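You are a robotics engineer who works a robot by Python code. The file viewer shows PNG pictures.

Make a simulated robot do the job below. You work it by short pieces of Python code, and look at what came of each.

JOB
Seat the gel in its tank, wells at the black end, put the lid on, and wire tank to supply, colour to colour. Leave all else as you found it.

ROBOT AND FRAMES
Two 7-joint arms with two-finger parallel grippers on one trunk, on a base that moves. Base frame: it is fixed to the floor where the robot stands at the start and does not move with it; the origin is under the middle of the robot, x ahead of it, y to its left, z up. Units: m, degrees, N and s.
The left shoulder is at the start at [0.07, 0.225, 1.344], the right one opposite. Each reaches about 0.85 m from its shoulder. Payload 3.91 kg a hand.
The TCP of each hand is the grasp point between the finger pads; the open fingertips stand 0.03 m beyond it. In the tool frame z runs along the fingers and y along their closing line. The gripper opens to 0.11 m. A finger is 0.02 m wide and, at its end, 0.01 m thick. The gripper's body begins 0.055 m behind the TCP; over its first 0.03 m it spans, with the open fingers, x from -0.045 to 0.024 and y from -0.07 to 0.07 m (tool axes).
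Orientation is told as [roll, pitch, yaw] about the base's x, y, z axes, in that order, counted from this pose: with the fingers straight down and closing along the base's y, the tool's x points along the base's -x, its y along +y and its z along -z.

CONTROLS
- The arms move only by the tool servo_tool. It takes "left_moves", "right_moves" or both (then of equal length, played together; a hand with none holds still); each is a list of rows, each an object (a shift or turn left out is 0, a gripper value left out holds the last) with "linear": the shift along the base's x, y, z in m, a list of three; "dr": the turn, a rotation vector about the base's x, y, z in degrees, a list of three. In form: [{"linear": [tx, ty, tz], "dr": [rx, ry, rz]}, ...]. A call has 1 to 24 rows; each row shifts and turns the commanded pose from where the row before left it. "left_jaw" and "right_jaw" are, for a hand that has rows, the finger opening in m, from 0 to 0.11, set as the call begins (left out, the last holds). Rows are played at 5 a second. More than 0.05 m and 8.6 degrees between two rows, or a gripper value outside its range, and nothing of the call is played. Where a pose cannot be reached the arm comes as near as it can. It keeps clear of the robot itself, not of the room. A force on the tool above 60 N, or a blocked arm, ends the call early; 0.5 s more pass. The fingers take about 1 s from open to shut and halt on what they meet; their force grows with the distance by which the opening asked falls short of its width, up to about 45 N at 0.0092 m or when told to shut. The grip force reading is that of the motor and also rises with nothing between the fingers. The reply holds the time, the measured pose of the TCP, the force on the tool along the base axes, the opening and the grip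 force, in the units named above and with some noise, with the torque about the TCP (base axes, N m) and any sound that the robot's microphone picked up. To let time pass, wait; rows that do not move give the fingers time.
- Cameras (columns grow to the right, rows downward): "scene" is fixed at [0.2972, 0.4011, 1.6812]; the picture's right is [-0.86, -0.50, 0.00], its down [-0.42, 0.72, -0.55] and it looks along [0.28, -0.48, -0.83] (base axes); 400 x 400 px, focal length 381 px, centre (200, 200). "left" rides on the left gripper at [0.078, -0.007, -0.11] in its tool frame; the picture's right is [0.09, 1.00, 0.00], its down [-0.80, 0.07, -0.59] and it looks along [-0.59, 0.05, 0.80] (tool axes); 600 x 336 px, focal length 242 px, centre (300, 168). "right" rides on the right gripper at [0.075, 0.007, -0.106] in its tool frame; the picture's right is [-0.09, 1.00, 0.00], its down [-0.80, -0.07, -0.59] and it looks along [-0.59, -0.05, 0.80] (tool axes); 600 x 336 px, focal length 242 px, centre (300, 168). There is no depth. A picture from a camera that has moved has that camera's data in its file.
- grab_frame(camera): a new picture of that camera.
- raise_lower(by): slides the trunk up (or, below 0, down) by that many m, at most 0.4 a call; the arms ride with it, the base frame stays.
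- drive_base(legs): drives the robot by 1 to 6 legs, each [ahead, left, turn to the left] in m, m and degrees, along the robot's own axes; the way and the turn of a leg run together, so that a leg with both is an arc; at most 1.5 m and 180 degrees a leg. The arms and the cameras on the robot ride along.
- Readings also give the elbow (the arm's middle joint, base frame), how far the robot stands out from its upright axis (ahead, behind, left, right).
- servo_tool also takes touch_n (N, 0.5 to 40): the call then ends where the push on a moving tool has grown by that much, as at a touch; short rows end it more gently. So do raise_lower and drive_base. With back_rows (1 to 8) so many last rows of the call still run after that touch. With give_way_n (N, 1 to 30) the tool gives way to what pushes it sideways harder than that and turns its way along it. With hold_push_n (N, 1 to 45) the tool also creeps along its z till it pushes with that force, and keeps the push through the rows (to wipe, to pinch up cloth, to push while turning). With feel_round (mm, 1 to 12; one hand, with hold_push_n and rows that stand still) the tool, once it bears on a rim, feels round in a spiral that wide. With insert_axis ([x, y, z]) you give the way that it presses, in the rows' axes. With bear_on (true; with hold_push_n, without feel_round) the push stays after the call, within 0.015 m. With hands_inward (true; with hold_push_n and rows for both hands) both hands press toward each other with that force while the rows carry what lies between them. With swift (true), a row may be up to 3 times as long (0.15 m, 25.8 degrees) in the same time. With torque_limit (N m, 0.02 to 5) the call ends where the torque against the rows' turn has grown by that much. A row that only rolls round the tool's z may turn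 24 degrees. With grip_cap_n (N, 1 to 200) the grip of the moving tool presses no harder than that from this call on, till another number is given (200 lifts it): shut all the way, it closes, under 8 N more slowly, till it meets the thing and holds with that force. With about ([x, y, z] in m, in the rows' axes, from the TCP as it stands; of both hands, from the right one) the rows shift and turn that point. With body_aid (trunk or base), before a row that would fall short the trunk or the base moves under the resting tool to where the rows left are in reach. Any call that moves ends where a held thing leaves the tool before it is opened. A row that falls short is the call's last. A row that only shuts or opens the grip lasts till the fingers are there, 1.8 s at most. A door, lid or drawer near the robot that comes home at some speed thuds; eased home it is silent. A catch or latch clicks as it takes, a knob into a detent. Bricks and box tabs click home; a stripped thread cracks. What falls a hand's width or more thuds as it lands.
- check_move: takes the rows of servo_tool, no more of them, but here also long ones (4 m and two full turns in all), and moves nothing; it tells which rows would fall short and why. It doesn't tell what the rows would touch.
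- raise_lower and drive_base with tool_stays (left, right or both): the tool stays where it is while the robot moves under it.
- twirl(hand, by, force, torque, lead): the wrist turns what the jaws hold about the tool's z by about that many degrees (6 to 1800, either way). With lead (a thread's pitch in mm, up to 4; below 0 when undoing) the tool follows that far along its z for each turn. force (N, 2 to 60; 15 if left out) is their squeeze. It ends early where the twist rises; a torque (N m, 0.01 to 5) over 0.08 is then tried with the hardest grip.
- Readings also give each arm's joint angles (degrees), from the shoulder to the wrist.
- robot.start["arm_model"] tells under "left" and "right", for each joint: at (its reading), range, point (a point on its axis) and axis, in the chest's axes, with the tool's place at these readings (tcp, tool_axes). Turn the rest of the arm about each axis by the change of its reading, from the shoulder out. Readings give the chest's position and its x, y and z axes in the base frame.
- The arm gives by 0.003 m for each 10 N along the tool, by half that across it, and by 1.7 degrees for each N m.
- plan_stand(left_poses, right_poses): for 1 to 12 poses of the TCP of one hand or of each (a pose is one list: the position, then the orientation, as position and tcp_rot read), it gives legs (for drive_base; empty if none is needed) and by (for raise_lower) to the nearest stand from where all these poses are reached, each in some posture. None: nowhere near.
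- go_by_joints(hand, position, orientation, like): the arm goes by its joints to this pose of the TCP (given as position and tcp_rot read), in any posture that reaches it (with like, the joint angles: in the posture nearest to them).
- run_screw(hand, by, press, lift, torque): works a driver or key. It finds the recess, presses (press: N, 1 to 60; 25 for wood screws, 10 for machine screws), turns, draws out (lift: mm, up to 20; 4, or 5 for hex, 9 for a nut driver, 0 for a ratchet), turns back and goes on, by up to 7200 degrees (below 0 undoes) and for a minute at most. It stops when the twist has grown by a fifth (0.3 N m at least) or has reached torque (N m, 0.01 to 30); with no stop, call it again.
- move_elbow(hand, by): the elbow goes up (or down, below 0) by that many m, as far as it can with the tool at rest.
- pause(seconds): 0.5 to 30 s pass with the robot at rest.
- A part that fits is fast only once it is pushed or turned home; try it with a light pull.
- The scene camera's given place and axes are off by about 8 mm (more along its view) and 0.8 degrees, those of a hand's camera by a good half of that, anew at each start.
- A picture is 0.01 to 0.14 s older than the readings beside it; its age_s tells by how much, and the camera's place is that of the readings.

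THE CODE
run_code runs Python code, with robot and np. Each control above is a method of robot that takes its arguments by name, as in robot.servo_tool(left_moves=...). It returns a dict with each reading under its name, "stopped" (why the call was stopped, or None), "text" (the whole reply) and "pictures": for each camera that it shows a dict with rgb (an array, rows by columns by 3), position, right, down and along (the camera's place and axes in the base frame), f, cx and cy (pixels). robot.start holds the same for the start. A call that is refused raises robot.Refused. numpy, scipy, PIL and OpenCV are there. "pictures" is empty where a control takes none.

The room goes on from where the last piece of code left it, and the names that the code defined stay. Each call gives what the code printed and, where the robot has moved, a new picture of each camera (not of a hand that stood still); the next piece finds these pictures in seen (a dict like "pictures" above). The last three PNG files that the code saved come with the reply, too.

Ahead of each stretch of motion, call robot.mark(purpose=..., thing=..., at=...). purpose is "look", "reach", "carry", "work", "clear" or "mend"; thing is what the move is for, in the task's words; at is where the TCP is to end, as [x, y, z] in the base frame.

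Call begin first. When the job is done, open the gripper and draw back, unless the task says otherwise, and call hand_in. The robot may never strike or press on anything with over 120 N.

Request:
begin()

```text
The code runs in /workdir/runs/start0.
clock: 0.0
left_position: [0.6116, 0.0513, 1.0592]
left_tcp_rot: [0.2, 0.0, -0.1]
left_ft_force: [-0.3, -0.6, -0.2]
left_wrist_torque: [-0.02, 0.0, 0.03]
left_width: 0.1099
left_grip_force: 0.1
left_joint angles: [42.6, -15.4, -3.4, 66.1, -24.7, -111.8, 36.1]
left_elbow: [0.2822, 0.1439, 1.1438]
right_position: [0.4033, -0.3151, 1.0454]
right_tcp_rot: [0.1, 0.1, 0.1]
right_ft_force: [0.6, -0.5, -0.7]
right_wrist_torque: [-0.01, -0.03, -0.03]
right_width: 0.1102
right_grip_force: 0.1
right_joint angles: [-39.5, 130.6, 17.2, 120.2, -49.8, 12.3, 145.1]
right_elbow: [0.2098, -0.4502, 1.4853]
trunk travel left (down, up): [-0.839, 0.101]
robot x, y, heading: [0.0031, -0.0003, -0.0]
stands out: [0.664, 0.265, 0.291, 0.532]
chest position: [0.0061, -0.002, 1.3429]
chest axes: [[1.0, 0.0, -0.0043], [0.0, 1.0, 0.0016], [0.0043, -0.0016, 1.0]]
at 0 s; pictures: scene, right, left
```

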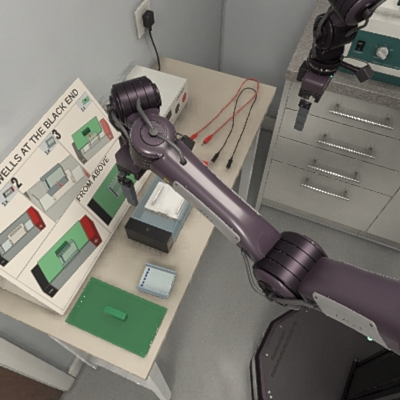

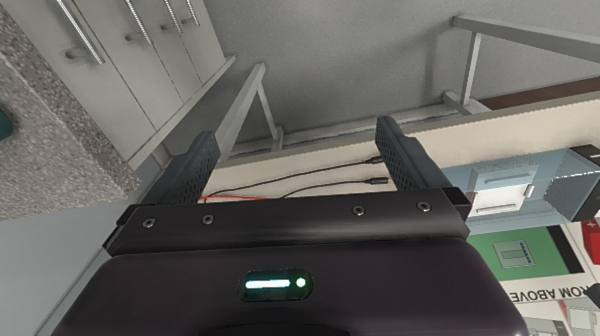

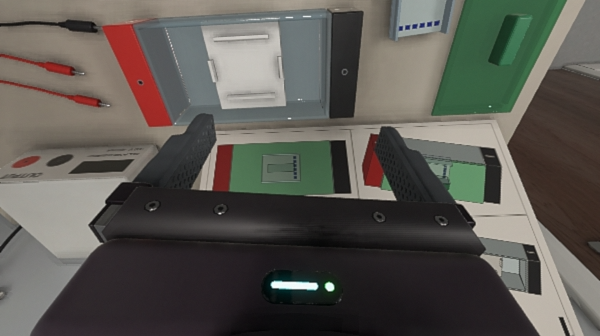

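```python
from PIL import Image
import cv2, json
S=robot.start
print({k:v for k,v in S.items() if k not in('pictures','text','arm_model')})
P0=S['pictures']
for k,p in P0.items():
    print(k,{a:(np.round(b,4).tolist() if a!='rgb' else b.shape) for a,b in p.items()})
def up(p,name,s=3,box=None):
    im=Image.fromarray(np.asarray(p['rgb']).astype(np.uint8))
    if box: im=im.crop(box)
    im=im.resize((int(im.width*s),int(im.height*s)),Image.BICUBIC); im.save(name)
up(P0['scene'],'s.png',3); up(P0['left'],'l.png',2.5); up(P0['right'],'r.png',2.5)
print(S['arm_model'])
```

```text
{'stopped': None, 'clock': 0.0, 'left_position': [0.6116, 0.0513, 1.0592], 'left_tcp_rot': [0.2, 0.0, -0.1], 'left_ft_force': [-0.3, -0.6, -0.2], 'left_wrist_torque': [-0.02, 0.0, 0.03], 'left_width': 0.1099, 'left_grip_force': 0.1, 'left_joint angles': [42.6, -15.4, -3.4, 66.1, -24.7, -111.8, 36.1], 'left_elbow': [0.2822, 0.1439, 1.1438], 'right_position': [0.4033, -0.3151, 1.0454], 'right_tcp_rot': [0.1, 0.1, 0.1], 'right_ft_force': [0.6, -0.5, -0.7], 'right_wrist_torque': [-0.01, -0.03, -0.03], 'right_width': 0.1102, 'right_grip_force': 0.1, 'right_joint angles': [-39.5, 130.6, 17.2, 120.2, -49.8, 12.3, 145.1], 'right_elbow': [0.2098, -0.4502, 1.4853], 'trunk travel left (down, up)': [-0.839, 0.101], 'robot x, y, heading': [0.0031, -0.0003, -0.0], 'stands out': [0.664, 0.265, 0.291, 0.532], 'chest position': [0.0061, -0.002, 1.3429], 'chest axes': [[1.0, 0.0, -0.0043], [0.0, 1.0, 0.0016], [0.0043, -0.0016, 1.0]]}
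scene {'position': [0.2972, 0.4011, 1.6812], 'right': [-0.8643, -0.5029, 0.0], 'down': [-0.4196, 0.721, -0.5514], 'along': [0.2773, -0.4766, -0.8342], 'f': 381.2, 'cx': 200.0, 'cy': 200.0, 'age_s': 0.047, 'rgb': (400, 400, 3)}
right {'position': [0.3288, -0.3077, 1.152], 'right': [0.0895, 0.996, 0.0011], 'down': [0.8021, -0.0728, 0.5927], 'along': [0.5904, -0.0522, -0.8055], 'f': 242.3, 'cx': 300.0, 'cy': 168.0, 'age_s': 0.035, 'rgb': (336, 600, 3)}
left {'position': [0.5349, 0.0457, 1.1675], 'right': [-0.0891, 0.9961, 0.0023], 'down': [0.8019, 0.0704, 0.5932], 'along': [0.5907, 0.0547, -0.805], 'f': 242.3, 'cx': 300.0, 'cy': 168.0, 'age_s': 0.033, 'rgb': (336, 600, 3)}
{'left': {'at': [42.62, -15.36, -3.38, 66.1, -24.69, -111.83, 36.13], 'range': [[-66.0, 170.0], [-23.0, 147.0], [-147.0, 147.0], [2.0, 144.0], [-84.0, 84.0], [-115.0, 115.0], [-172.0, 172.0]], 'point': [[0.0643, 0.1571, 0.0002], [0.0643, 0.2271, 0.0001], [0.1233, 0.2032, -0.0634], [0.2755, 0.1462, -0.198], [0.5452, 0.0965, -0.1181], [0.6013, 0.0555, -0.0897], [0.6017, 0.0554, -0.1447]], 'axis': [[0.0, -1.0, 0.0016], [0.7329, 0.0011, 0.6803], [-0.656, 0.266, 0.7063], [-0.2232, -0.9623, 0.1552], [-0.3076, 0.2206, 0.9256], [-0.5891, -0.8081, -0.0032], [-0.0077, 0.0016, 1.0]], 'slides': [False, False, False, False, False, False, False], 'tcp': [0.6027, 0.0552, -0.2797], 'tool_axes': [[-1.0, -0.0007, -0.0077], [-0.0006, 1.0, -0.0016], [0.0077, -0.0016, -1.0]]}, 'right': {'at': [-39.53, 130.63, 17.18, 120.16, -49.83, 12.28, 145.05], 'range': [[-66.0, 170.0], [-23.0, 147.0], [-147.0, 147.0], [2.0, 144.0], [-84.0, 84.0], [-115.0, 115.0], [-172.0, 172.0]], 'point': [[0.0643, -0.1529, 0.0007], [0.0643, -0.2229, 0.0008], [0.1014, -0.2911, 0.0463], [0.2056, -0.4465, 0.1437], [0.3797, -0.3019, -0.0306], [0.3934, -0.3112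, -0.1038], [0.3938, -0.3113, -0.1588]], 'axis': [[0.0, -1.0, 0.0016], [-0.774, 0.001, 0.6332], [0.4124, -0.7581, 0.5052], [0.2305, 0.6233, 0.7472], [0.7993, -0.5592, 0.2199], [0.5727, 0.8197, 0.0028], [0.0077, -0.002, -1.0]], 'slides': [False, False, False, False, False, False, False], 'tcp': [0.3948, -0.3116, -0.2938], 'tool_axes': [[-1.0, -0.0001, -0.0077], [-0.0001, 1.0, -0.002], [0.0077, -0.002, -1.0]]}}
at 0 s; pictures: s.png, l.png, r.png
```

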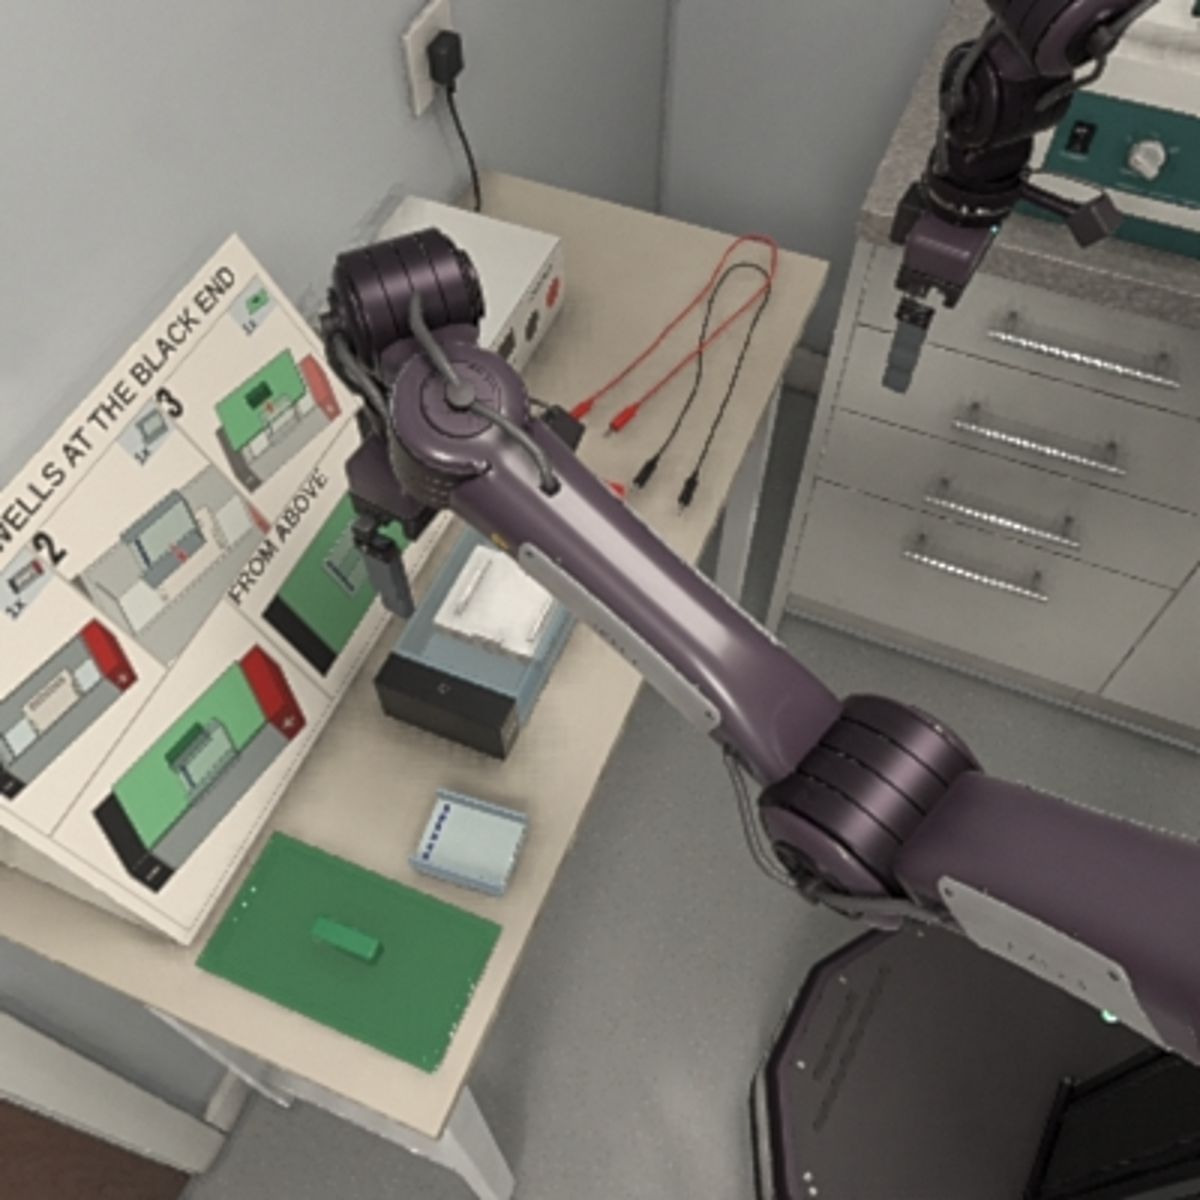

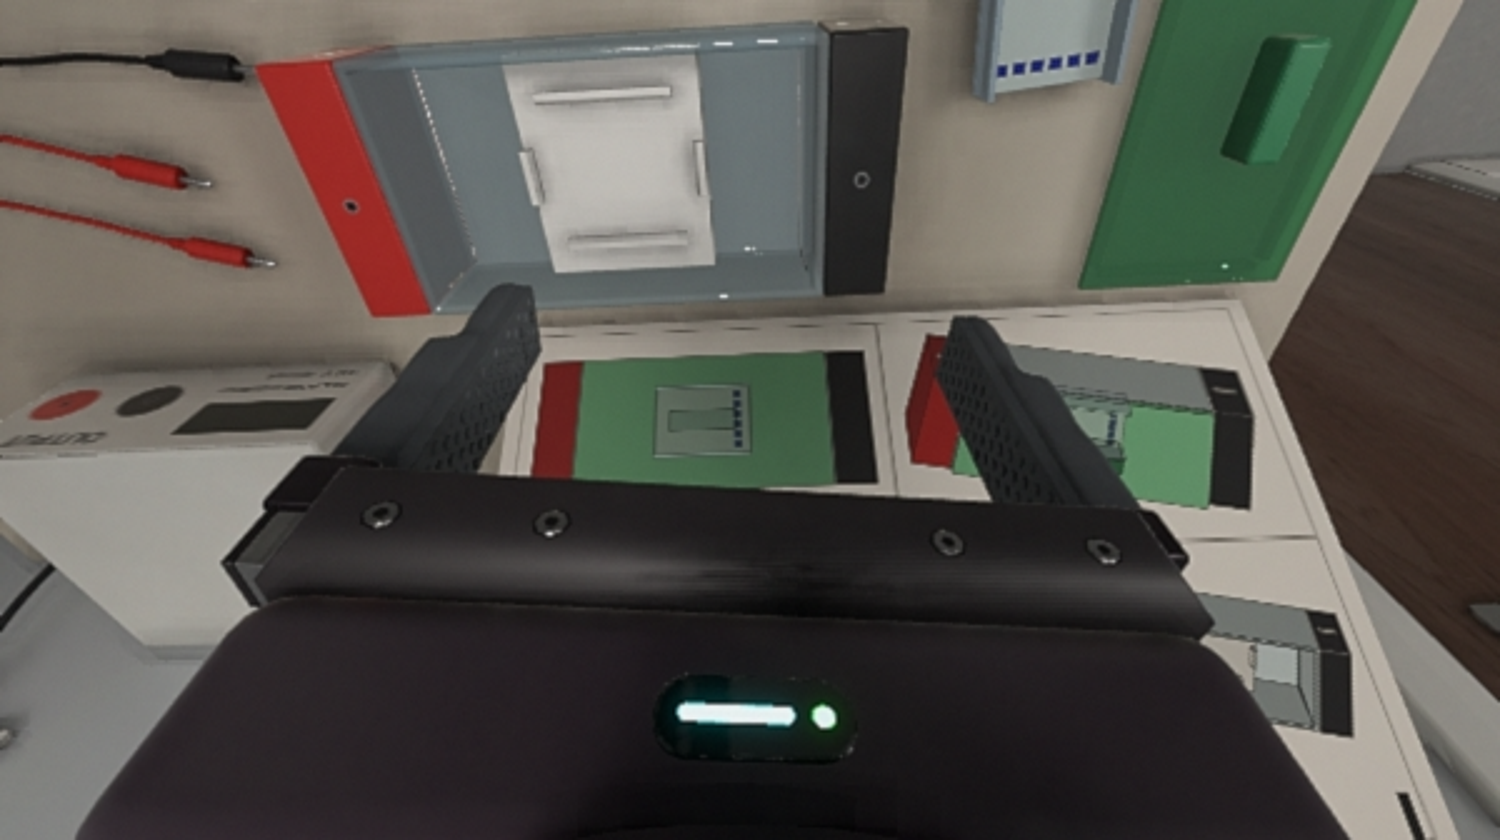

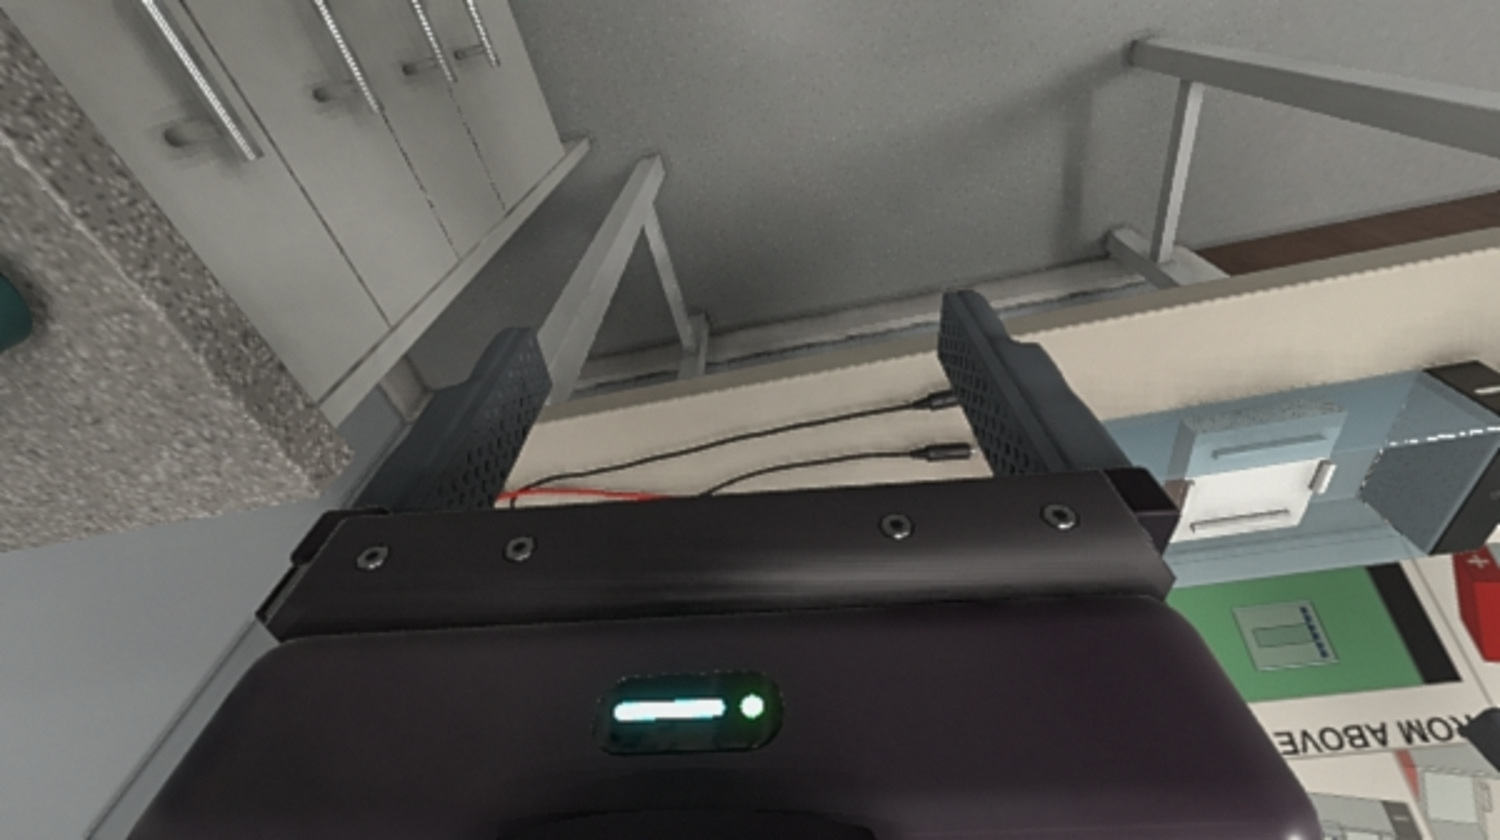

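```python
def grab(cam,n=6):
    ps=[robot.grab_frame(camera=cam)['pictures'][cam] for i in range(n)]
    p=dict(ps[-1]); p['rgb']=np.mean([np.asarray(q['rgb'],float) for q in ps],0)
    for k in('position','right','down','along'): p[k]=np.mean([np.asarray(q[k],float) for q in ps],0)
    return p
A={c:grab(c,8) for c in('scene','left','right')}
def ray(p,u,v):
    d=np.array(p['along'])+np.array(p['right'])*(u-p['cx'])/p['f']+np.array(p['down'])*(v-p['cy'])/p['f']
    return np.array(p['position'],float),d/np.linalg.norm(d)
def onz(p,u,v,z):
    o,d=ray(p,u,v); return o+d*(z-o[2])/d[2]
def proj(p,X):
    X=np.asarray(X,float)-np.array(p['position']); w=X@np.array(p['along'])
    return np.stack([p['cx']+p['f']*(X@np.array(p['right']))/w,p['cy']+p['f']*(X@np.array(p['down']))/w],-1)
def tri(*obs):
    M=np.zeros((3,3));b=np.zeros(3)
    for p,u,v in obs:
        o,d=ray(p,u,v);Q=np.eye(3)-np.outer(d,d);M+=Q;b+=Q@o
    X=np.linalg.solve(M,b)
    return X,[np.round(proj(p,X)-[u,v],1).tolist() for p,u,v in obs]
from PIL import ImageDraw
def zoom(p,name,box,s=6,grid=10,pts=None,gamma=1.0):
    a=np.asarray(p['rgb'],float)
    if gamma!=1: a=255*(a/255)**gamma
    im=Image.fromarray(a.clip(0,255).astype(np.uint8)).crop(box)
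    im=im.resize((int(im.width*s),int(im.height*s)),Image.BICUBIC)
    d=ImageDraw.Draw(im)
    if grid:
        for u in range(-(-box[0]//grid)*grid,box[2],grid):
            x=(u-box[0])*s; d.line([x,0,x,8],fill=(255,255,0)); d.text((x+2,8),str(u),fill=(255,255,0))
        for v in range(-(-box[1]//grid)*grid,box[3],grid):
            y=(v-box[1])*s; d.line([0,y,8,y],fill=(255,255,0)); d.text((10,y-4),str(v),fill=(255,255,0))
    if pts is not None:
        for u,v in np.reshape(pts,(-1,2)):
            x=(u-box[0])*s;y=(v-box[1])*s; d.line([x-5,y,x+5,y],fill=(0,255,255)); d.line([x,y-5,x,y+5],fill=(0,255,255))
    im.save(name)
zoom(A['scene'],'a.png',(50,200,210,370),7)
zoom(A['left'],'b.png',(90,0,380,140),5)
zoom(A['left'],'c.png',(370,0,600,140),6)
```

```text
at 0 s; pictures: a.png, b.png, c.png
```

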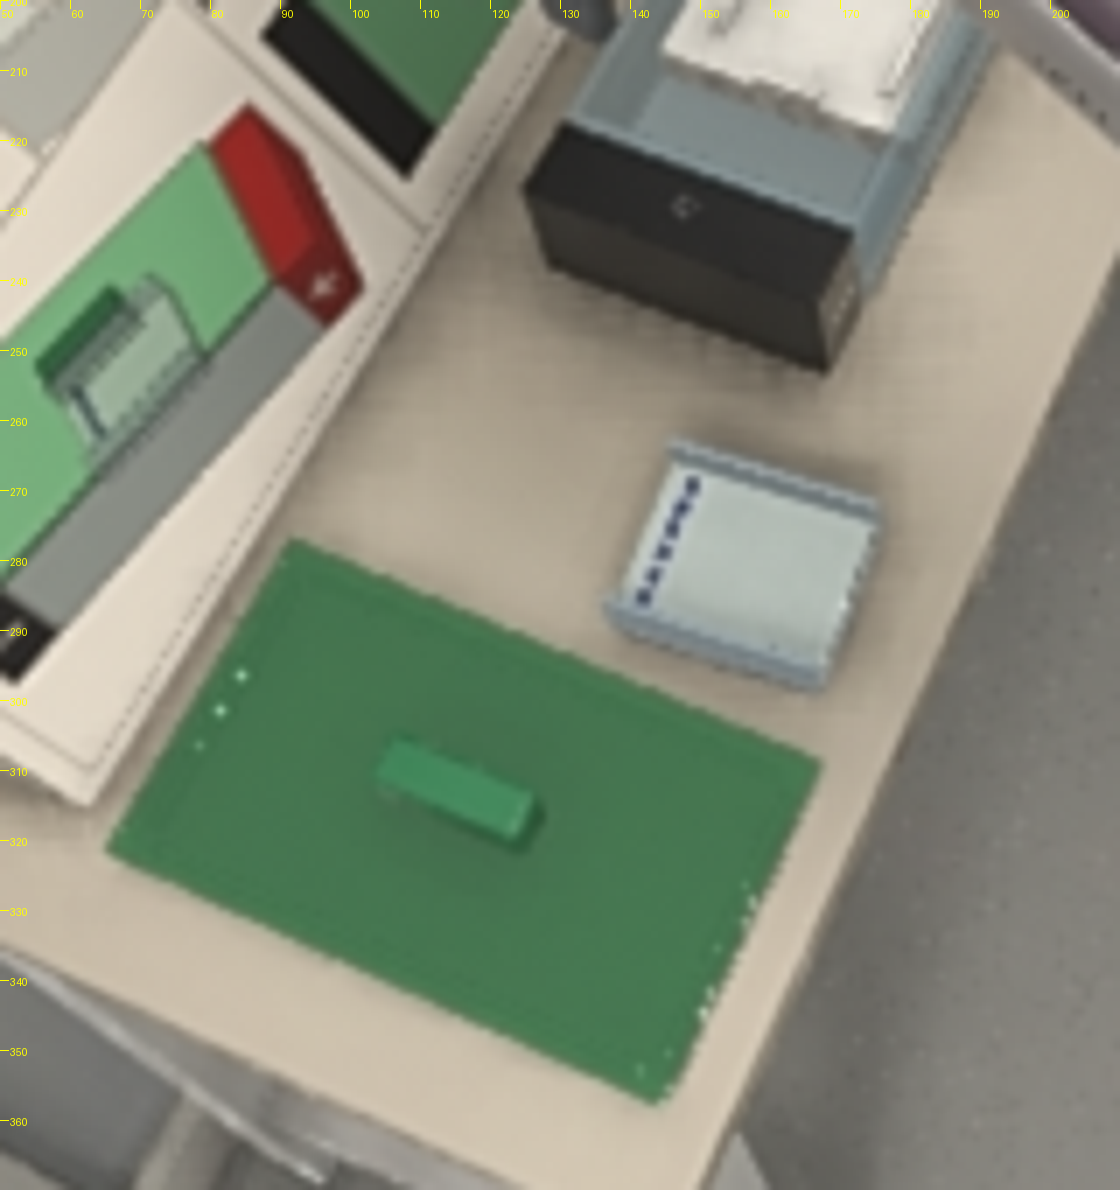

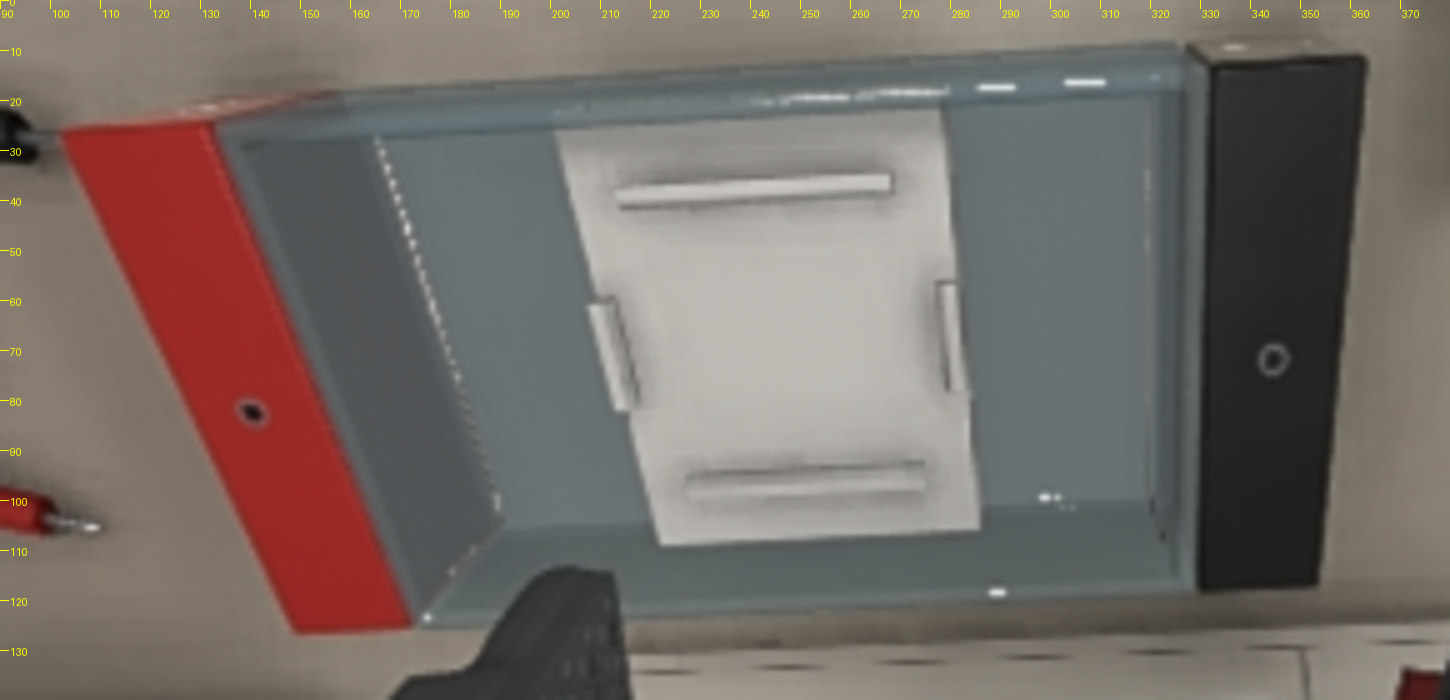

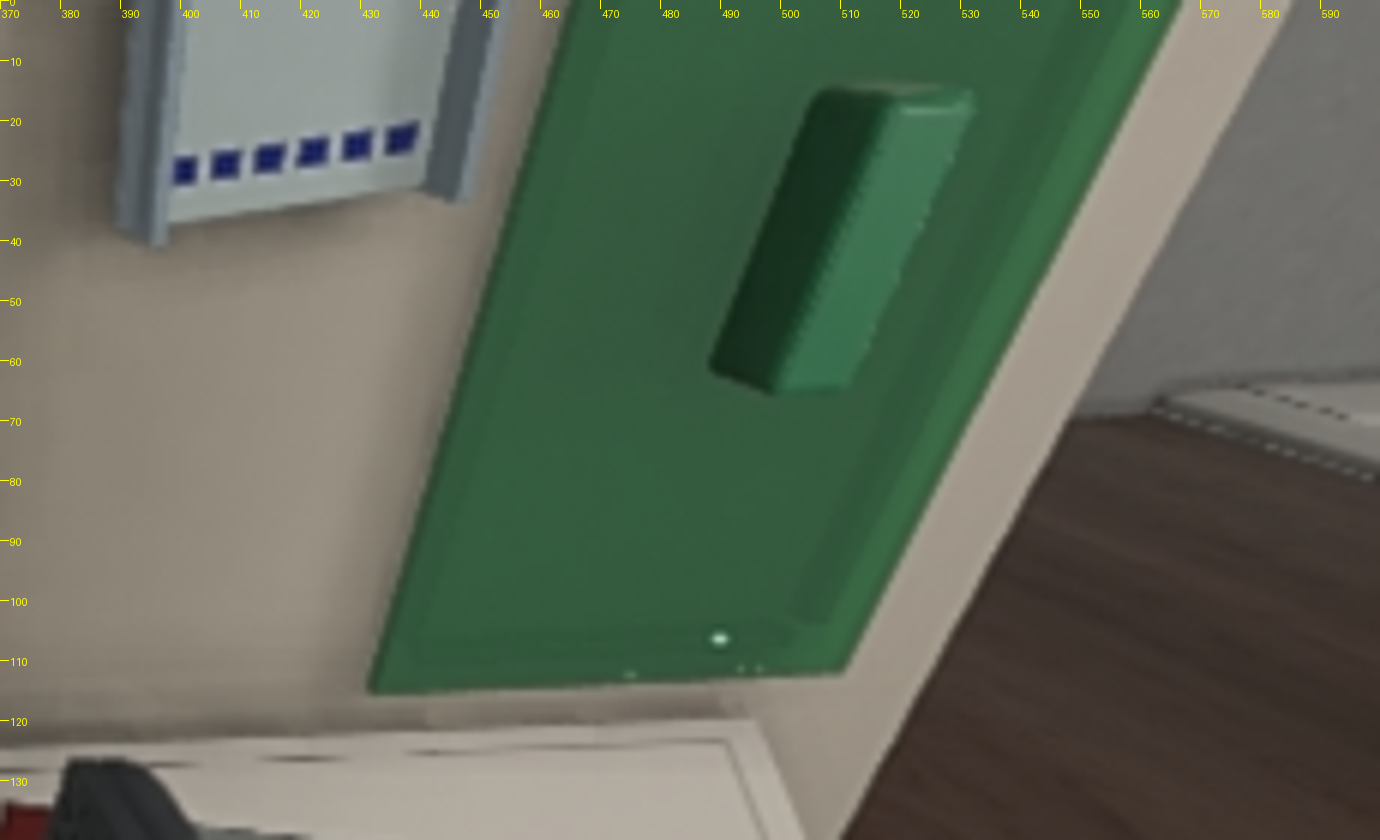

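```python
sc,L,R=A['scene'],A['left'],A['right']
T={'blk socket':[(sc,147.7,229.3),(L,344.6,71.7)],
'blk top far-out':[(sc,124.7,226.8),(L,353.6,117)],
'blk top far-in':[(sc,130.3,217),(L,329.6,118.3)],
'blk top near-in':[(sc,171.8,233),(L,332.2,12.8)],
'blk top near-out':[(sc,166.8,243.3),(L,363.2,11.2)],
'lid far-in':[(sc,91.5,276.8),(L,431.5,115.6)],
'lid far-out':[(sc,64.8,321.3),(L,510.7,112)],
'tray far-in top':[(sc,145.6,262.8),(L,396.5,40.7)],
'tray far-out top':[(sc,136,287),(L,447.2,33.5)],
'well1':[(sc,148.8,269),(L,400.6,28.4)],
'well6':[(sc,141.8,285.3),(L,436.8,23)],
'handle far out':[(sc,103.3,311.5),(L,511,64)],
'handle near out':[(sc,123.5,319.8),(L,532.8,16)],
}
for k,o in T.items():
    X,e=tri(*o);print(k,X.round(4),e)
zoom(sc,'a.png',(0,70,140,320),5)
zoom(sc,'b.png',(140,50,290,190),8)
zoom(L,'c.png',(0,0,170,200),6)
```

```text
blk socket [0.6019 0.0968 0.9267] [[3.3, 1.2], [0.9, 8.6]]
blk top far-out [0.6523 0.1169 0.9192] [[3.4, 2.2], [-0.5, 8.3]]
blk top far-in [0.6557 0.09   0.9208] [[3.4, 2.3], [-0.4, 8.5]]
blk top near-in [0.5528 0.0769 0.928 ] [[2.4, 0.2], [2.0, 6.8]]
blk top near-out [0.5495 0.1031 0.9246] [[2.4, 0.3], [1.5, 6.8]]
lid far-in [0.6659 0.2383 0.8633] [[3.8, 2.3], [-0.8, 7.4]]
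lid far-out [0.652  0.3447 0.8617] [[4.1, 2.3], [-1.3, 7.4]]
tray far-in top [0.5754 0.1533 0.8855] [[3.0, 0.8], [0.6, 7.2]]
tray far-out top [0.5647 0.2085 0.8757] [[2.9, 0.8], [0.0, 6.8]]
well1 [0.5648 0.1583 0.8738] [[3.0, 0.7], [0.7, 7.1]]
well6 [0.5573 0.1969 0.8695] [[3.2, 0.8], [0.3, 7.6]]
handle far out [0.5882 0.2891 0.8834] [[3.6, 1.5], [-1.0, 7.8]]
handle near out [0.5419 0.2815 0.8855] [[3.3, 1.0], [-0.9, 8.0]]
at 0 s; pictures: a.png, b.png, c.png
```

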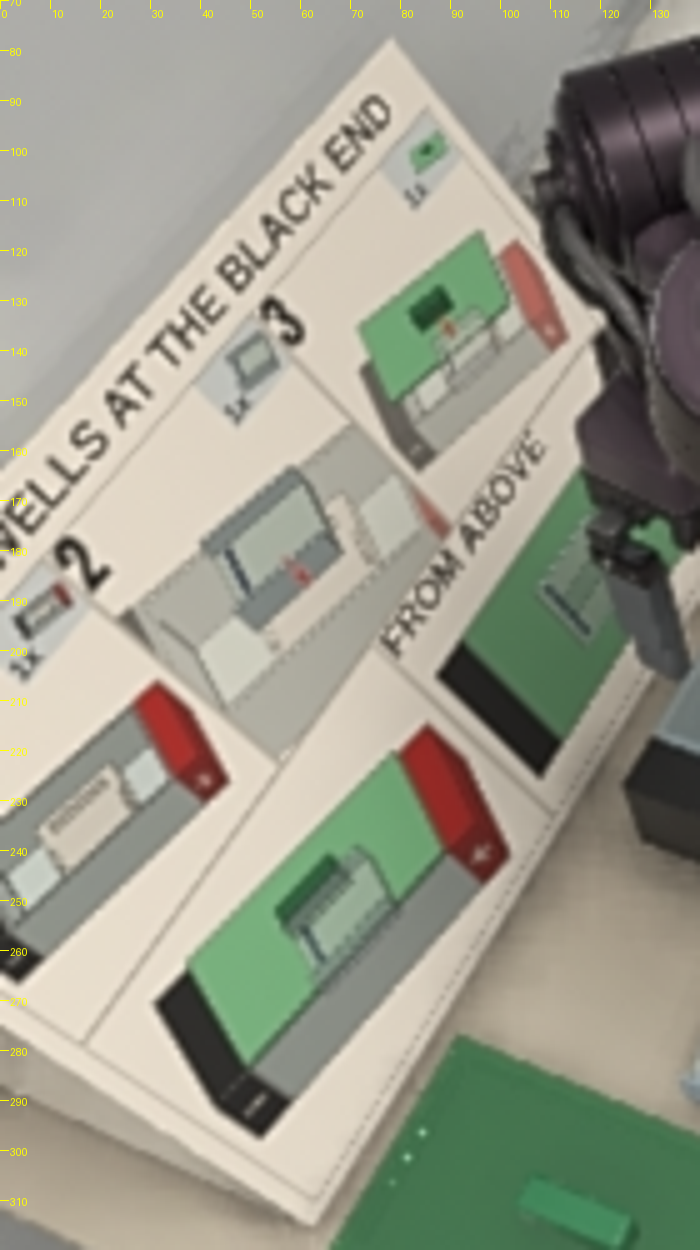

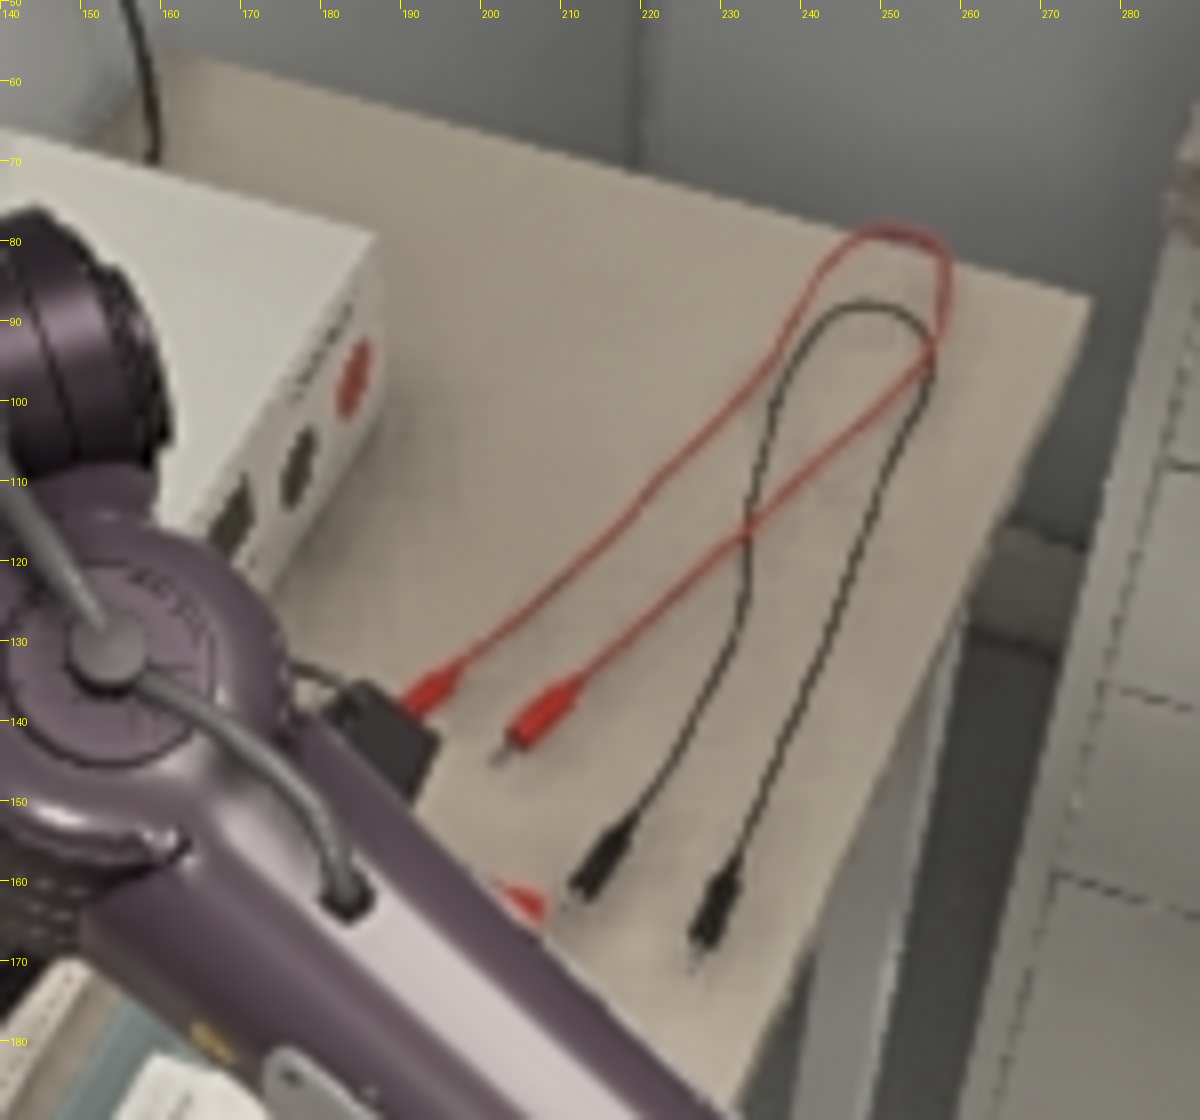

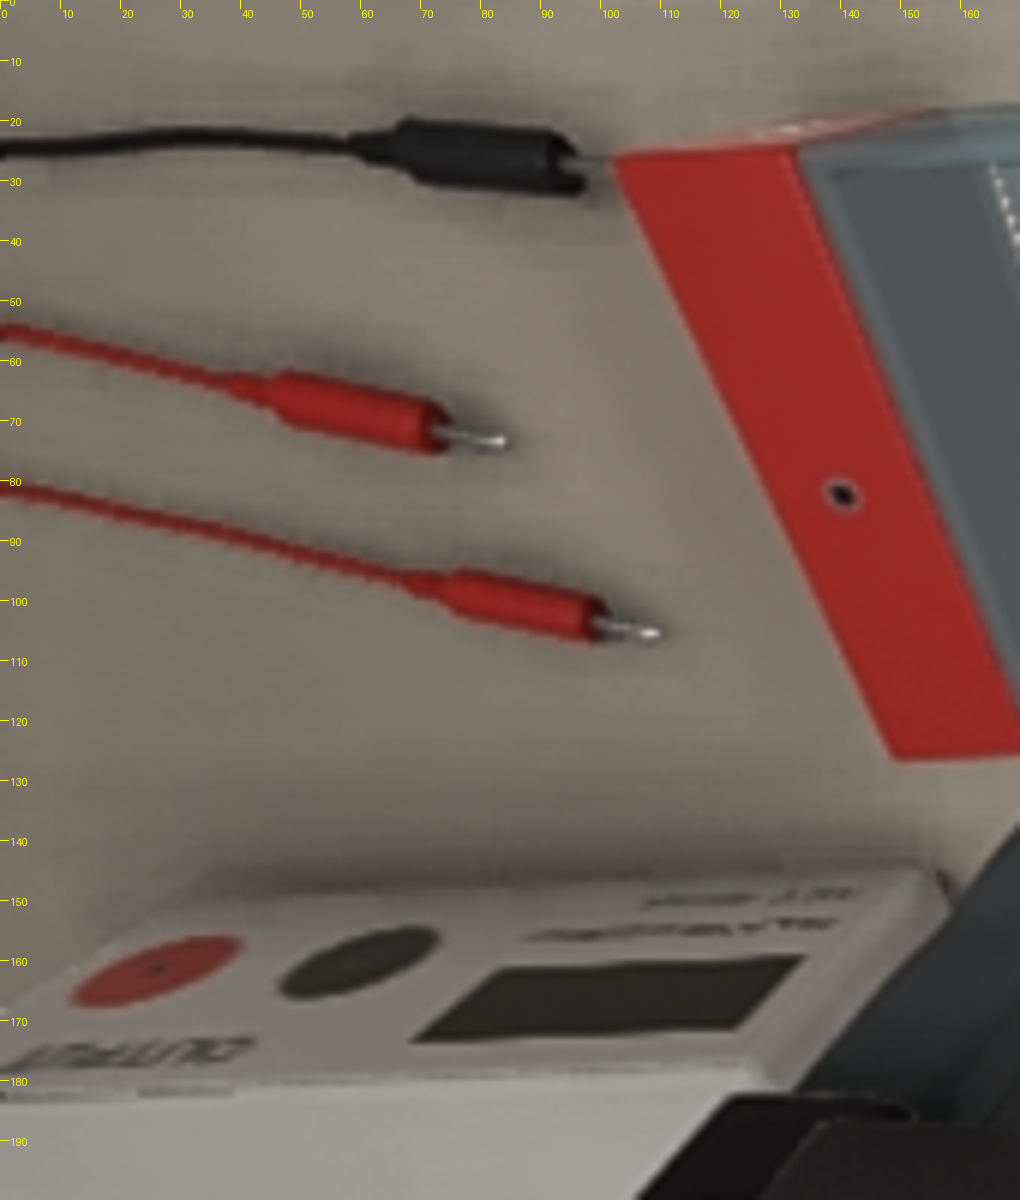

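```python
from scipy.spatial.transform import Rotation as Rot, Slerp
from scipy.optimize import least_squares
R0=np.diag([-1.,1,-1])
def Rof(rpy): return Rot.from_euler('xyz',rpy,degrees=True).as_matrix()@R0
def rpyof(Rm): return Rot.from_matrix(Rm@R0.T).as_euler('xyz',degrees=True)
def Rz(a): return Rot.from_euler('z',a,degrees=True).as_matrix()
def Ry(a): return Rot.from_euler('y',a,degrees=True).as_matrix()
def Rx(a): return Rot.from_euler('x',a,degrees=True).as_matrix()
AM=S['arm_model']
def fk(h,q,st=S,full=False):
    m=AM[h];Rm=np.eye(3);t=np.zeros(3);pts=[]
    for i in range(7):
        p=np.array(m['point'][i]);a=np.array(m['axis'][i]);a=a/np.linalg.norm(a)
        pts.append(Rm@p+t)
        r=Rot.from_rotvec(a*np.radians(q[i]-m['at'][i])).as_matrix()
        t=Rm@(p-r@p)+t;Rm=Rm@r
    C=np.array(st['chest axes']).T;c=np.array(st['chest position'])
    P=C@(Rm@np.array(m['tcp'])+t)+c;Q=C@Rm@np.array(m['tool_axes']).T
    if full: return P,Q,np.array([C@p+c for p in pts])
    return P,Q
for h in('left','right'):
    P,Q=fk(h,S[h+'_joint angles']);print(P.round(4),rpyof(Q).round(1))
def ik(h,P,Q,q0,st=S,w=0.002):
    rg=np.array(AM[h]['range']);q0=np.clip(q0,rg[:,0]+1,rg[:,1]-1)
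    def f(q):
        p,r=fk(h,q,st);return np.r_[(p-P)*100,Rot.from_matrix(r@Q.T).as_rotvec()*20,w*(q-q0)]
    s=least_squares(f,q0,bounds=(rg[:,0],rg[:,1]),max_nfev=60);return s.x,np.linalg.norm(s.fun[:6])
def row(P0,Q0,P1,Q1): return {'linear':(np.array(P1)-P0).tolist(),'dr':np.degrees(Rot.from_matrix(Q1@Q0.T).as_rotvec()).tolist()}
def chk(h,poses,st):
    P=np.array(st[h+'_position']);Q=Rof(st[h+'_tcp_rot']);rows=[]
    for p,q in poses: rows.append(row(P,Q,p,q));P,Q=np.array(p),q
    return robot.check_move(**{h+'_moves':rows})
r=chk('left',[([.535,.18,.98],Rof([0,0,11])),([.535,.18,.895],Rof([0,0,11])),([.535,.18,1.0],Rof([0,0,11])),([.615,0,1.0],Rof([0,0,97])),([.615,0,.93],Rof([0,0,97])),([.615,0,1.0],Rof([0,0,97])),([.57,.28,.98],Rof([0,0,7])),([.57,.28,.90],Rof([0,0,7])),([.57,.28,1.0],Rof([0,0,7])),([.615,0,1.0],Rof([0,0,97]))],S)
print(r)
for nm,pt in {'redA':(L,88,101),'redB':(L,60,69),'blkA':(L,80,26)}.items(): print(nm,onz(*pt,0.866).round(3))
for nm,pt in {'redB':(sc,208,139),'blkA':(sc,214.5,158.5),'blkB':(sc,229,164),'tblcorner':(sc,276.5,87),'tbl':(sc,146,378)}.items(): print(nm,onz(*pt,0.866).round(3))
print(tri((sc,184,97.5),(L,26,161.7)),tri((sc,177.2,108.5),(L,60,160.3)))
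print(onz(L,140.4,82.4,.925))
```

```text
[0.6075 0.0531 1.0606] [-0.  -0.2 -0. ]
[ 0.3996 -0.3127  1.0471] [ 0.1 -0.2 -0. ]
{'stopped': None, 'text': "left hand would fall short: row 4, 5, 6, 7, 9, 10 (row 4: the arm would meet the robot's body; short by 0.014 m and 6.0 degrees; another posture of the arm reaches the last pose; with body_aid the robot looks for a place from which the rows are in reach)", 'left hand would fall short': "row 4, 5, 6, 7, 9, 10 (row 4: the arm would meet the robot's body; short by 0.014 m and 6.0 degrees; another posture of the arm reaches the last pose; with body_aid the robot looks for a place from which the rows are in reach)", 'pictures': {}}
redA [ 0.674 -0.214  0.866]
redB [ 0.636 -0.23   0.866]
blkA [ 0.588 -0.187  0.866]
redB [ 0.654 -0.257  0.866]
blkA [ 0.603 -0.204  0.866]
blkB [ 0.559 -0.206  0.866]
tblcorner [ 0.575 -0.561  0.866]
tbl [0.449 0.35  0.866]
(array([ 0.84560447, -0.44271141,  0.7917911 ]), [[1.4, 0.1], [2.3, 2.0]]) (array([ 0.85929823, -0.41372022,  0.75988717]), [[0.7, -0.1], [1.2, 0.8]])
[ 0.62227249 -0.10377155  0.925     ]
at 0 s; pictures: scene
```

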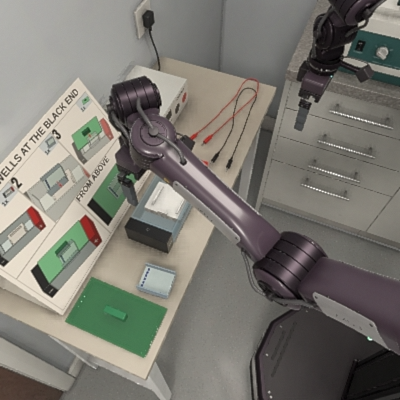

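```python
g=robot.grab_frame(camera='left');print({k:v for k,v in g.items() if k not in('pictures',)})
print({k:v for k,v in g['pictures']['left'].items() if k!='rgb'})
rng=np.random.default_rng(0)
def sols(h,P,Q,n=25,st=S):
    rg=np.array(AM[h]['range']);out=[]
    for i in range(n):
        q,e=ik(h,np.array(P),Q,rg[:,0]+rng.random(7)*(rg[:,1]-rg[:,0]),st)
        if e<0.05:
            mg=np.min(np.minimum(q-rg[:,0],rg[:,1]-q));out.append((mg,q,fk(h,q,st,True)[2][3]))
    out.sort(key=lambda t:-t[0]);return out
for P,y in(([.535,.18,.895],11),([.615,0,.93],97),([.535,.18,.895],-169),([.615,0,.93],-83)):
    print(P,y)
    for mg,q,e in sols('left',P,Rof([0,0,y]),14)[:6]: print('  ',round(mg),q.round(0),e.round(2))
q=np.array(S['left_joint angles'])
for P,y in(([.535,.18,.98],11),([.535,.18,.895],11),([.535,.18,1.0],11),([.615,0,1.0],97),([.615,0,.93],97)):
    q,e=ik('left',np.array(P),Rof([0,0,y]),q);print(q.round(0),round(e,3),fk('left',q,S,True)[2][3].round(2))
```

```text
{'stopped': None, 'text': 'taken', 'taken': ''}
{'position': array([0.5349, 0.0457, 1.1675]), 'right': array([-0.0891,  0.9961,  0.0023]), 'down': array([0.8019, 0.0704, 0.5932]), 'along': array([ 0.5907,  0.0547, -0.805 ]), 'f': 242.3, 'cx': 300.0, 'cy': 168.0, 'age_s': 0.033}
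[0.535, 0.18, 0.895] 11
   2 [ 56.  27. -66.  63. -82. -30. 128.] [0.3  0.35 1.2 ]
   0 [ 52.  26. -58.  62. -84. -35. 126.] [0.3  0.34 1.18]
[0.615, 0, 0.93] 97
   9 [ 46. -14. -15.  40. -22. -87. 139.] [0.29 0.15 1.16]
   1 [ 77. -22. 139.  14.  56.  46.  -5.] [0.34 0.13 1.27]
   0 [ 72. -17. 144.   2.  56.  55.  -5.] [0.34 0.15 1.24]
   0 [ 49. -23. -12.  31.  42. -82.  81.] [0.29 0.1  1.18]
[0.535, 0.18, 0.895] -169
   24 [  83.   26. -116.   71.  -60.    3.  -32.] [0.34 0.34 1.3 ]
   17 [ 25.  -1. -19.  70.  65. -98. 144.] [0.21 0.21 1.08]
   17 [  90.   22. -130.   74.  -51.   11.  -24.] [0.35 0.32 1.33]
   11 [ 69.  29. -90.  67. -73. -13. -43.] [0.32 0.35 1.25]
   11 [ 69.  29. -90.  67. -73. -13. -43.] [0.32 0.35 1.24]
   0 [ 52.  26. -58.  62. -84. -35. -54.] [0.3  0.34 1.18]
[0.615, 0, 0.93] -83
   11 [ 63. -12. -26.  16. -56. -69.  -6.] [0.34 0.15 1.22]
   11 [ 63. -12. -27.  15. -56. -68.  -6.] [0.34 0.15 1.23]
   6 [ 44. -17. -17.  42.   9. -88. -68.] [0.28 0.13 1.15]
   0 [ 79. -23. 140.  18.  54.  45. 172.] [0.34 0.12 1.28]
   0 [ 79. -23. 140.  18.  54.  45. 172.] [0.34 0.12 1.28]
   0 [ 79. -23. 140.  18.  54.  45. 172.] [0.34 0.12 1.28]
[  21.   -8.    6.   88.  -28. -111.   35.] 0.001 [0.2  0.18 1.07]
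[ 18.  -3.   1.  78. -27. -97.  37.] 0.0 [0.18 0.21 1.06]
[  22.   -9.    5.   90.  -26. -114.   33.] 0.0 [0.2  0.18 1.07]
[ 45. -17. -20.  52.  19. -99. 104.] 0.002 [0.29 0.13 1.15]
[ 44. -18. -17.  41.  17. -88. 104.] 0.0 [0.28 0.13 1.15]
at 0 s; pictures: none, as the robot has not moved
```

```python
def tilt(yaw,pitch): return Rz(yaw)@Ry(pitch)@R0   # pitch<0: fingers lean to +x (camera below); >0: to -x (camera above)
print(tilt(0,-45)[:,2].round(2),tilt(-90,45)[:,2].round(2),tilt(-90,45)[:,0].round(2))
LP=[([.535,.18,.98],tilt(11,0)),([.535,.18,.895],tilt(11,0)),([.535,.18,.99],tilt(11,0)),([.615,0,.99],tilt(97,0)),([.615,0,.93],tilt(97,0)),([.615,0,.99],tilt(97,0)),([.57,.28,.98],tilt(7,0)),([.57,.28,.90],tilt(7,0)),([.57,.28,.99],tilt(7,0)),([.615,0,.99],tilt(97,0))]
def shifted(poses,d,a=0):
    Rm=Rz(-a);return [(Rm@(np.array(p)-d),Rm@q) for p,q in poses]
for d,a in(([0,0,0],0),([.05,0,0],0),([.1,0,0],0),([.1,-.05,0],0),([.05,-.05,0],0),([0,-.05,0],0),([.1,0,.05],0),([.1,0,0],-10),([.05,0,0],-10),([0,0,0],-10),([0,0,0],-20),([.1,-.1,0],0),([0,0,.08],0),([0,0,-.05],0)):
    r=chk('left',shifted(LP,np.array(d),a),S);print(d,a,r['text'][:150])
print(robot.plan_stand(left_poses=[list(p)+rpyof(q).tolist() for p,q in LP])['text'])
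for u,v in((35,150),(155,143)): print(onz(L,u,v,.86).round(3))
```

```text
[ 0.71  0.   -0.71] [-0.    0.71 -0.71] [-0.    0.71  0.71]
[0, 0, 0] 0 left hand would fall short: row 4, 7, 9, 10 (row 4: the arm would meet the robot's body; short by 0.019 m and 8.0 degrees; another posture of the arm 
[0.05, 0, 0] 0 left hand would fall short: row 5, 6, 7, 8, 9, 10 (row 5: the arm would meet the robot's body; short by 0.048 m and 0.0 degrees; another posture of th
[0.1, 0, 0] 0 left hand would fall short: row 5, 7, 8, 9, 10 (row 5: the arm would meet the robot's body; short by 0.01 m and 0.0 degrees; another posture of the ar
[0.1, -0.05, 0] 0 left hand would fall short: row 1, 7, 8, 9, 10 (row 1: joint 6 at its end (1 is at the shoulder); short by 0.153 m and 7.0 degrees; another posture of
[0.05, -0.05, 0] 0 left hand would fall short: row 7, 8, 9, 10 (row 7: the arm would meet the robot's body; short by 0.076 m and 24.0 degrees; another posture of the arm
[0, -0.05, 0] 0 left hand would fall short: row 5, 7, 8, 9, 10 (row 5: the arm would meet the robot's body; short by 0.006 m and 0.0 degrees; another posture of the a
[0.1, 0, 0.05] 0 left hand would fall short: row 3, 4, 5, 6, 7, 8, 9, 10 (row 3: the arm would meet the robot's body; short by 0.003 m and 0.0 degrees; another posture
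[0.1, 0, 0] -10 left hand would fall short: row 1, 7, 8, 9, 10 (row 1: joint 6 at its end (1 is at the shoulder); short by 0.224 m and 16.0 degrees; another posture o
[0.05, 0, 0] -10 left hand would fall short: row 1, 7, 8, 9, 10 (row 1: joint 6 at its end (1 is at the shoulder); short by 0.137 m and 10.0 degrees; another posture o
[0, 0, 0] -10 left hand would fall short: row 7, 8, 9, 10 (row 7: the arm would meet the robot's body; short by 0.076 m and 24.0 degrees; another posture of the arm
[0, 0, 0] -20 left hand would fall short: row 1, 7, 8, 9, 10 (row 1: joint 6 at its end (1 is at the shoulder); short by 0.232 m and 20.0 degrees; another posture o
[0.1, -0.1, 0] 0 left hand would fall short: row 1, 7, 8, 9, 10 (row 1: joint 6 at its end (1 is at the shoulder); short by 0.187 m and 7.0 degrees; another posture of
[0, 0, 0.08] 0 left hand would fall short: row 5 (row 5: the arm would meet the robot's body; short by 0.01 m and 0.0 degrees; another posture of the arm reaches the
[0, 0, -0.05] 0 left hand would fall short: row 1, 3, 4, 5, 6, 7, 8, 9, 10 (row 1: joint 6 at its end (1 is at the shoulder); short by 0.057 m and 4.0 degrees; anothe
legs: [[0.075, 0.0, 0.0]]
by: -0.1
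[ 0.762 -0.33   0.86 ]
[ 0.734 -0.149  0.86 ]
at 0 s; pictures: scene
```

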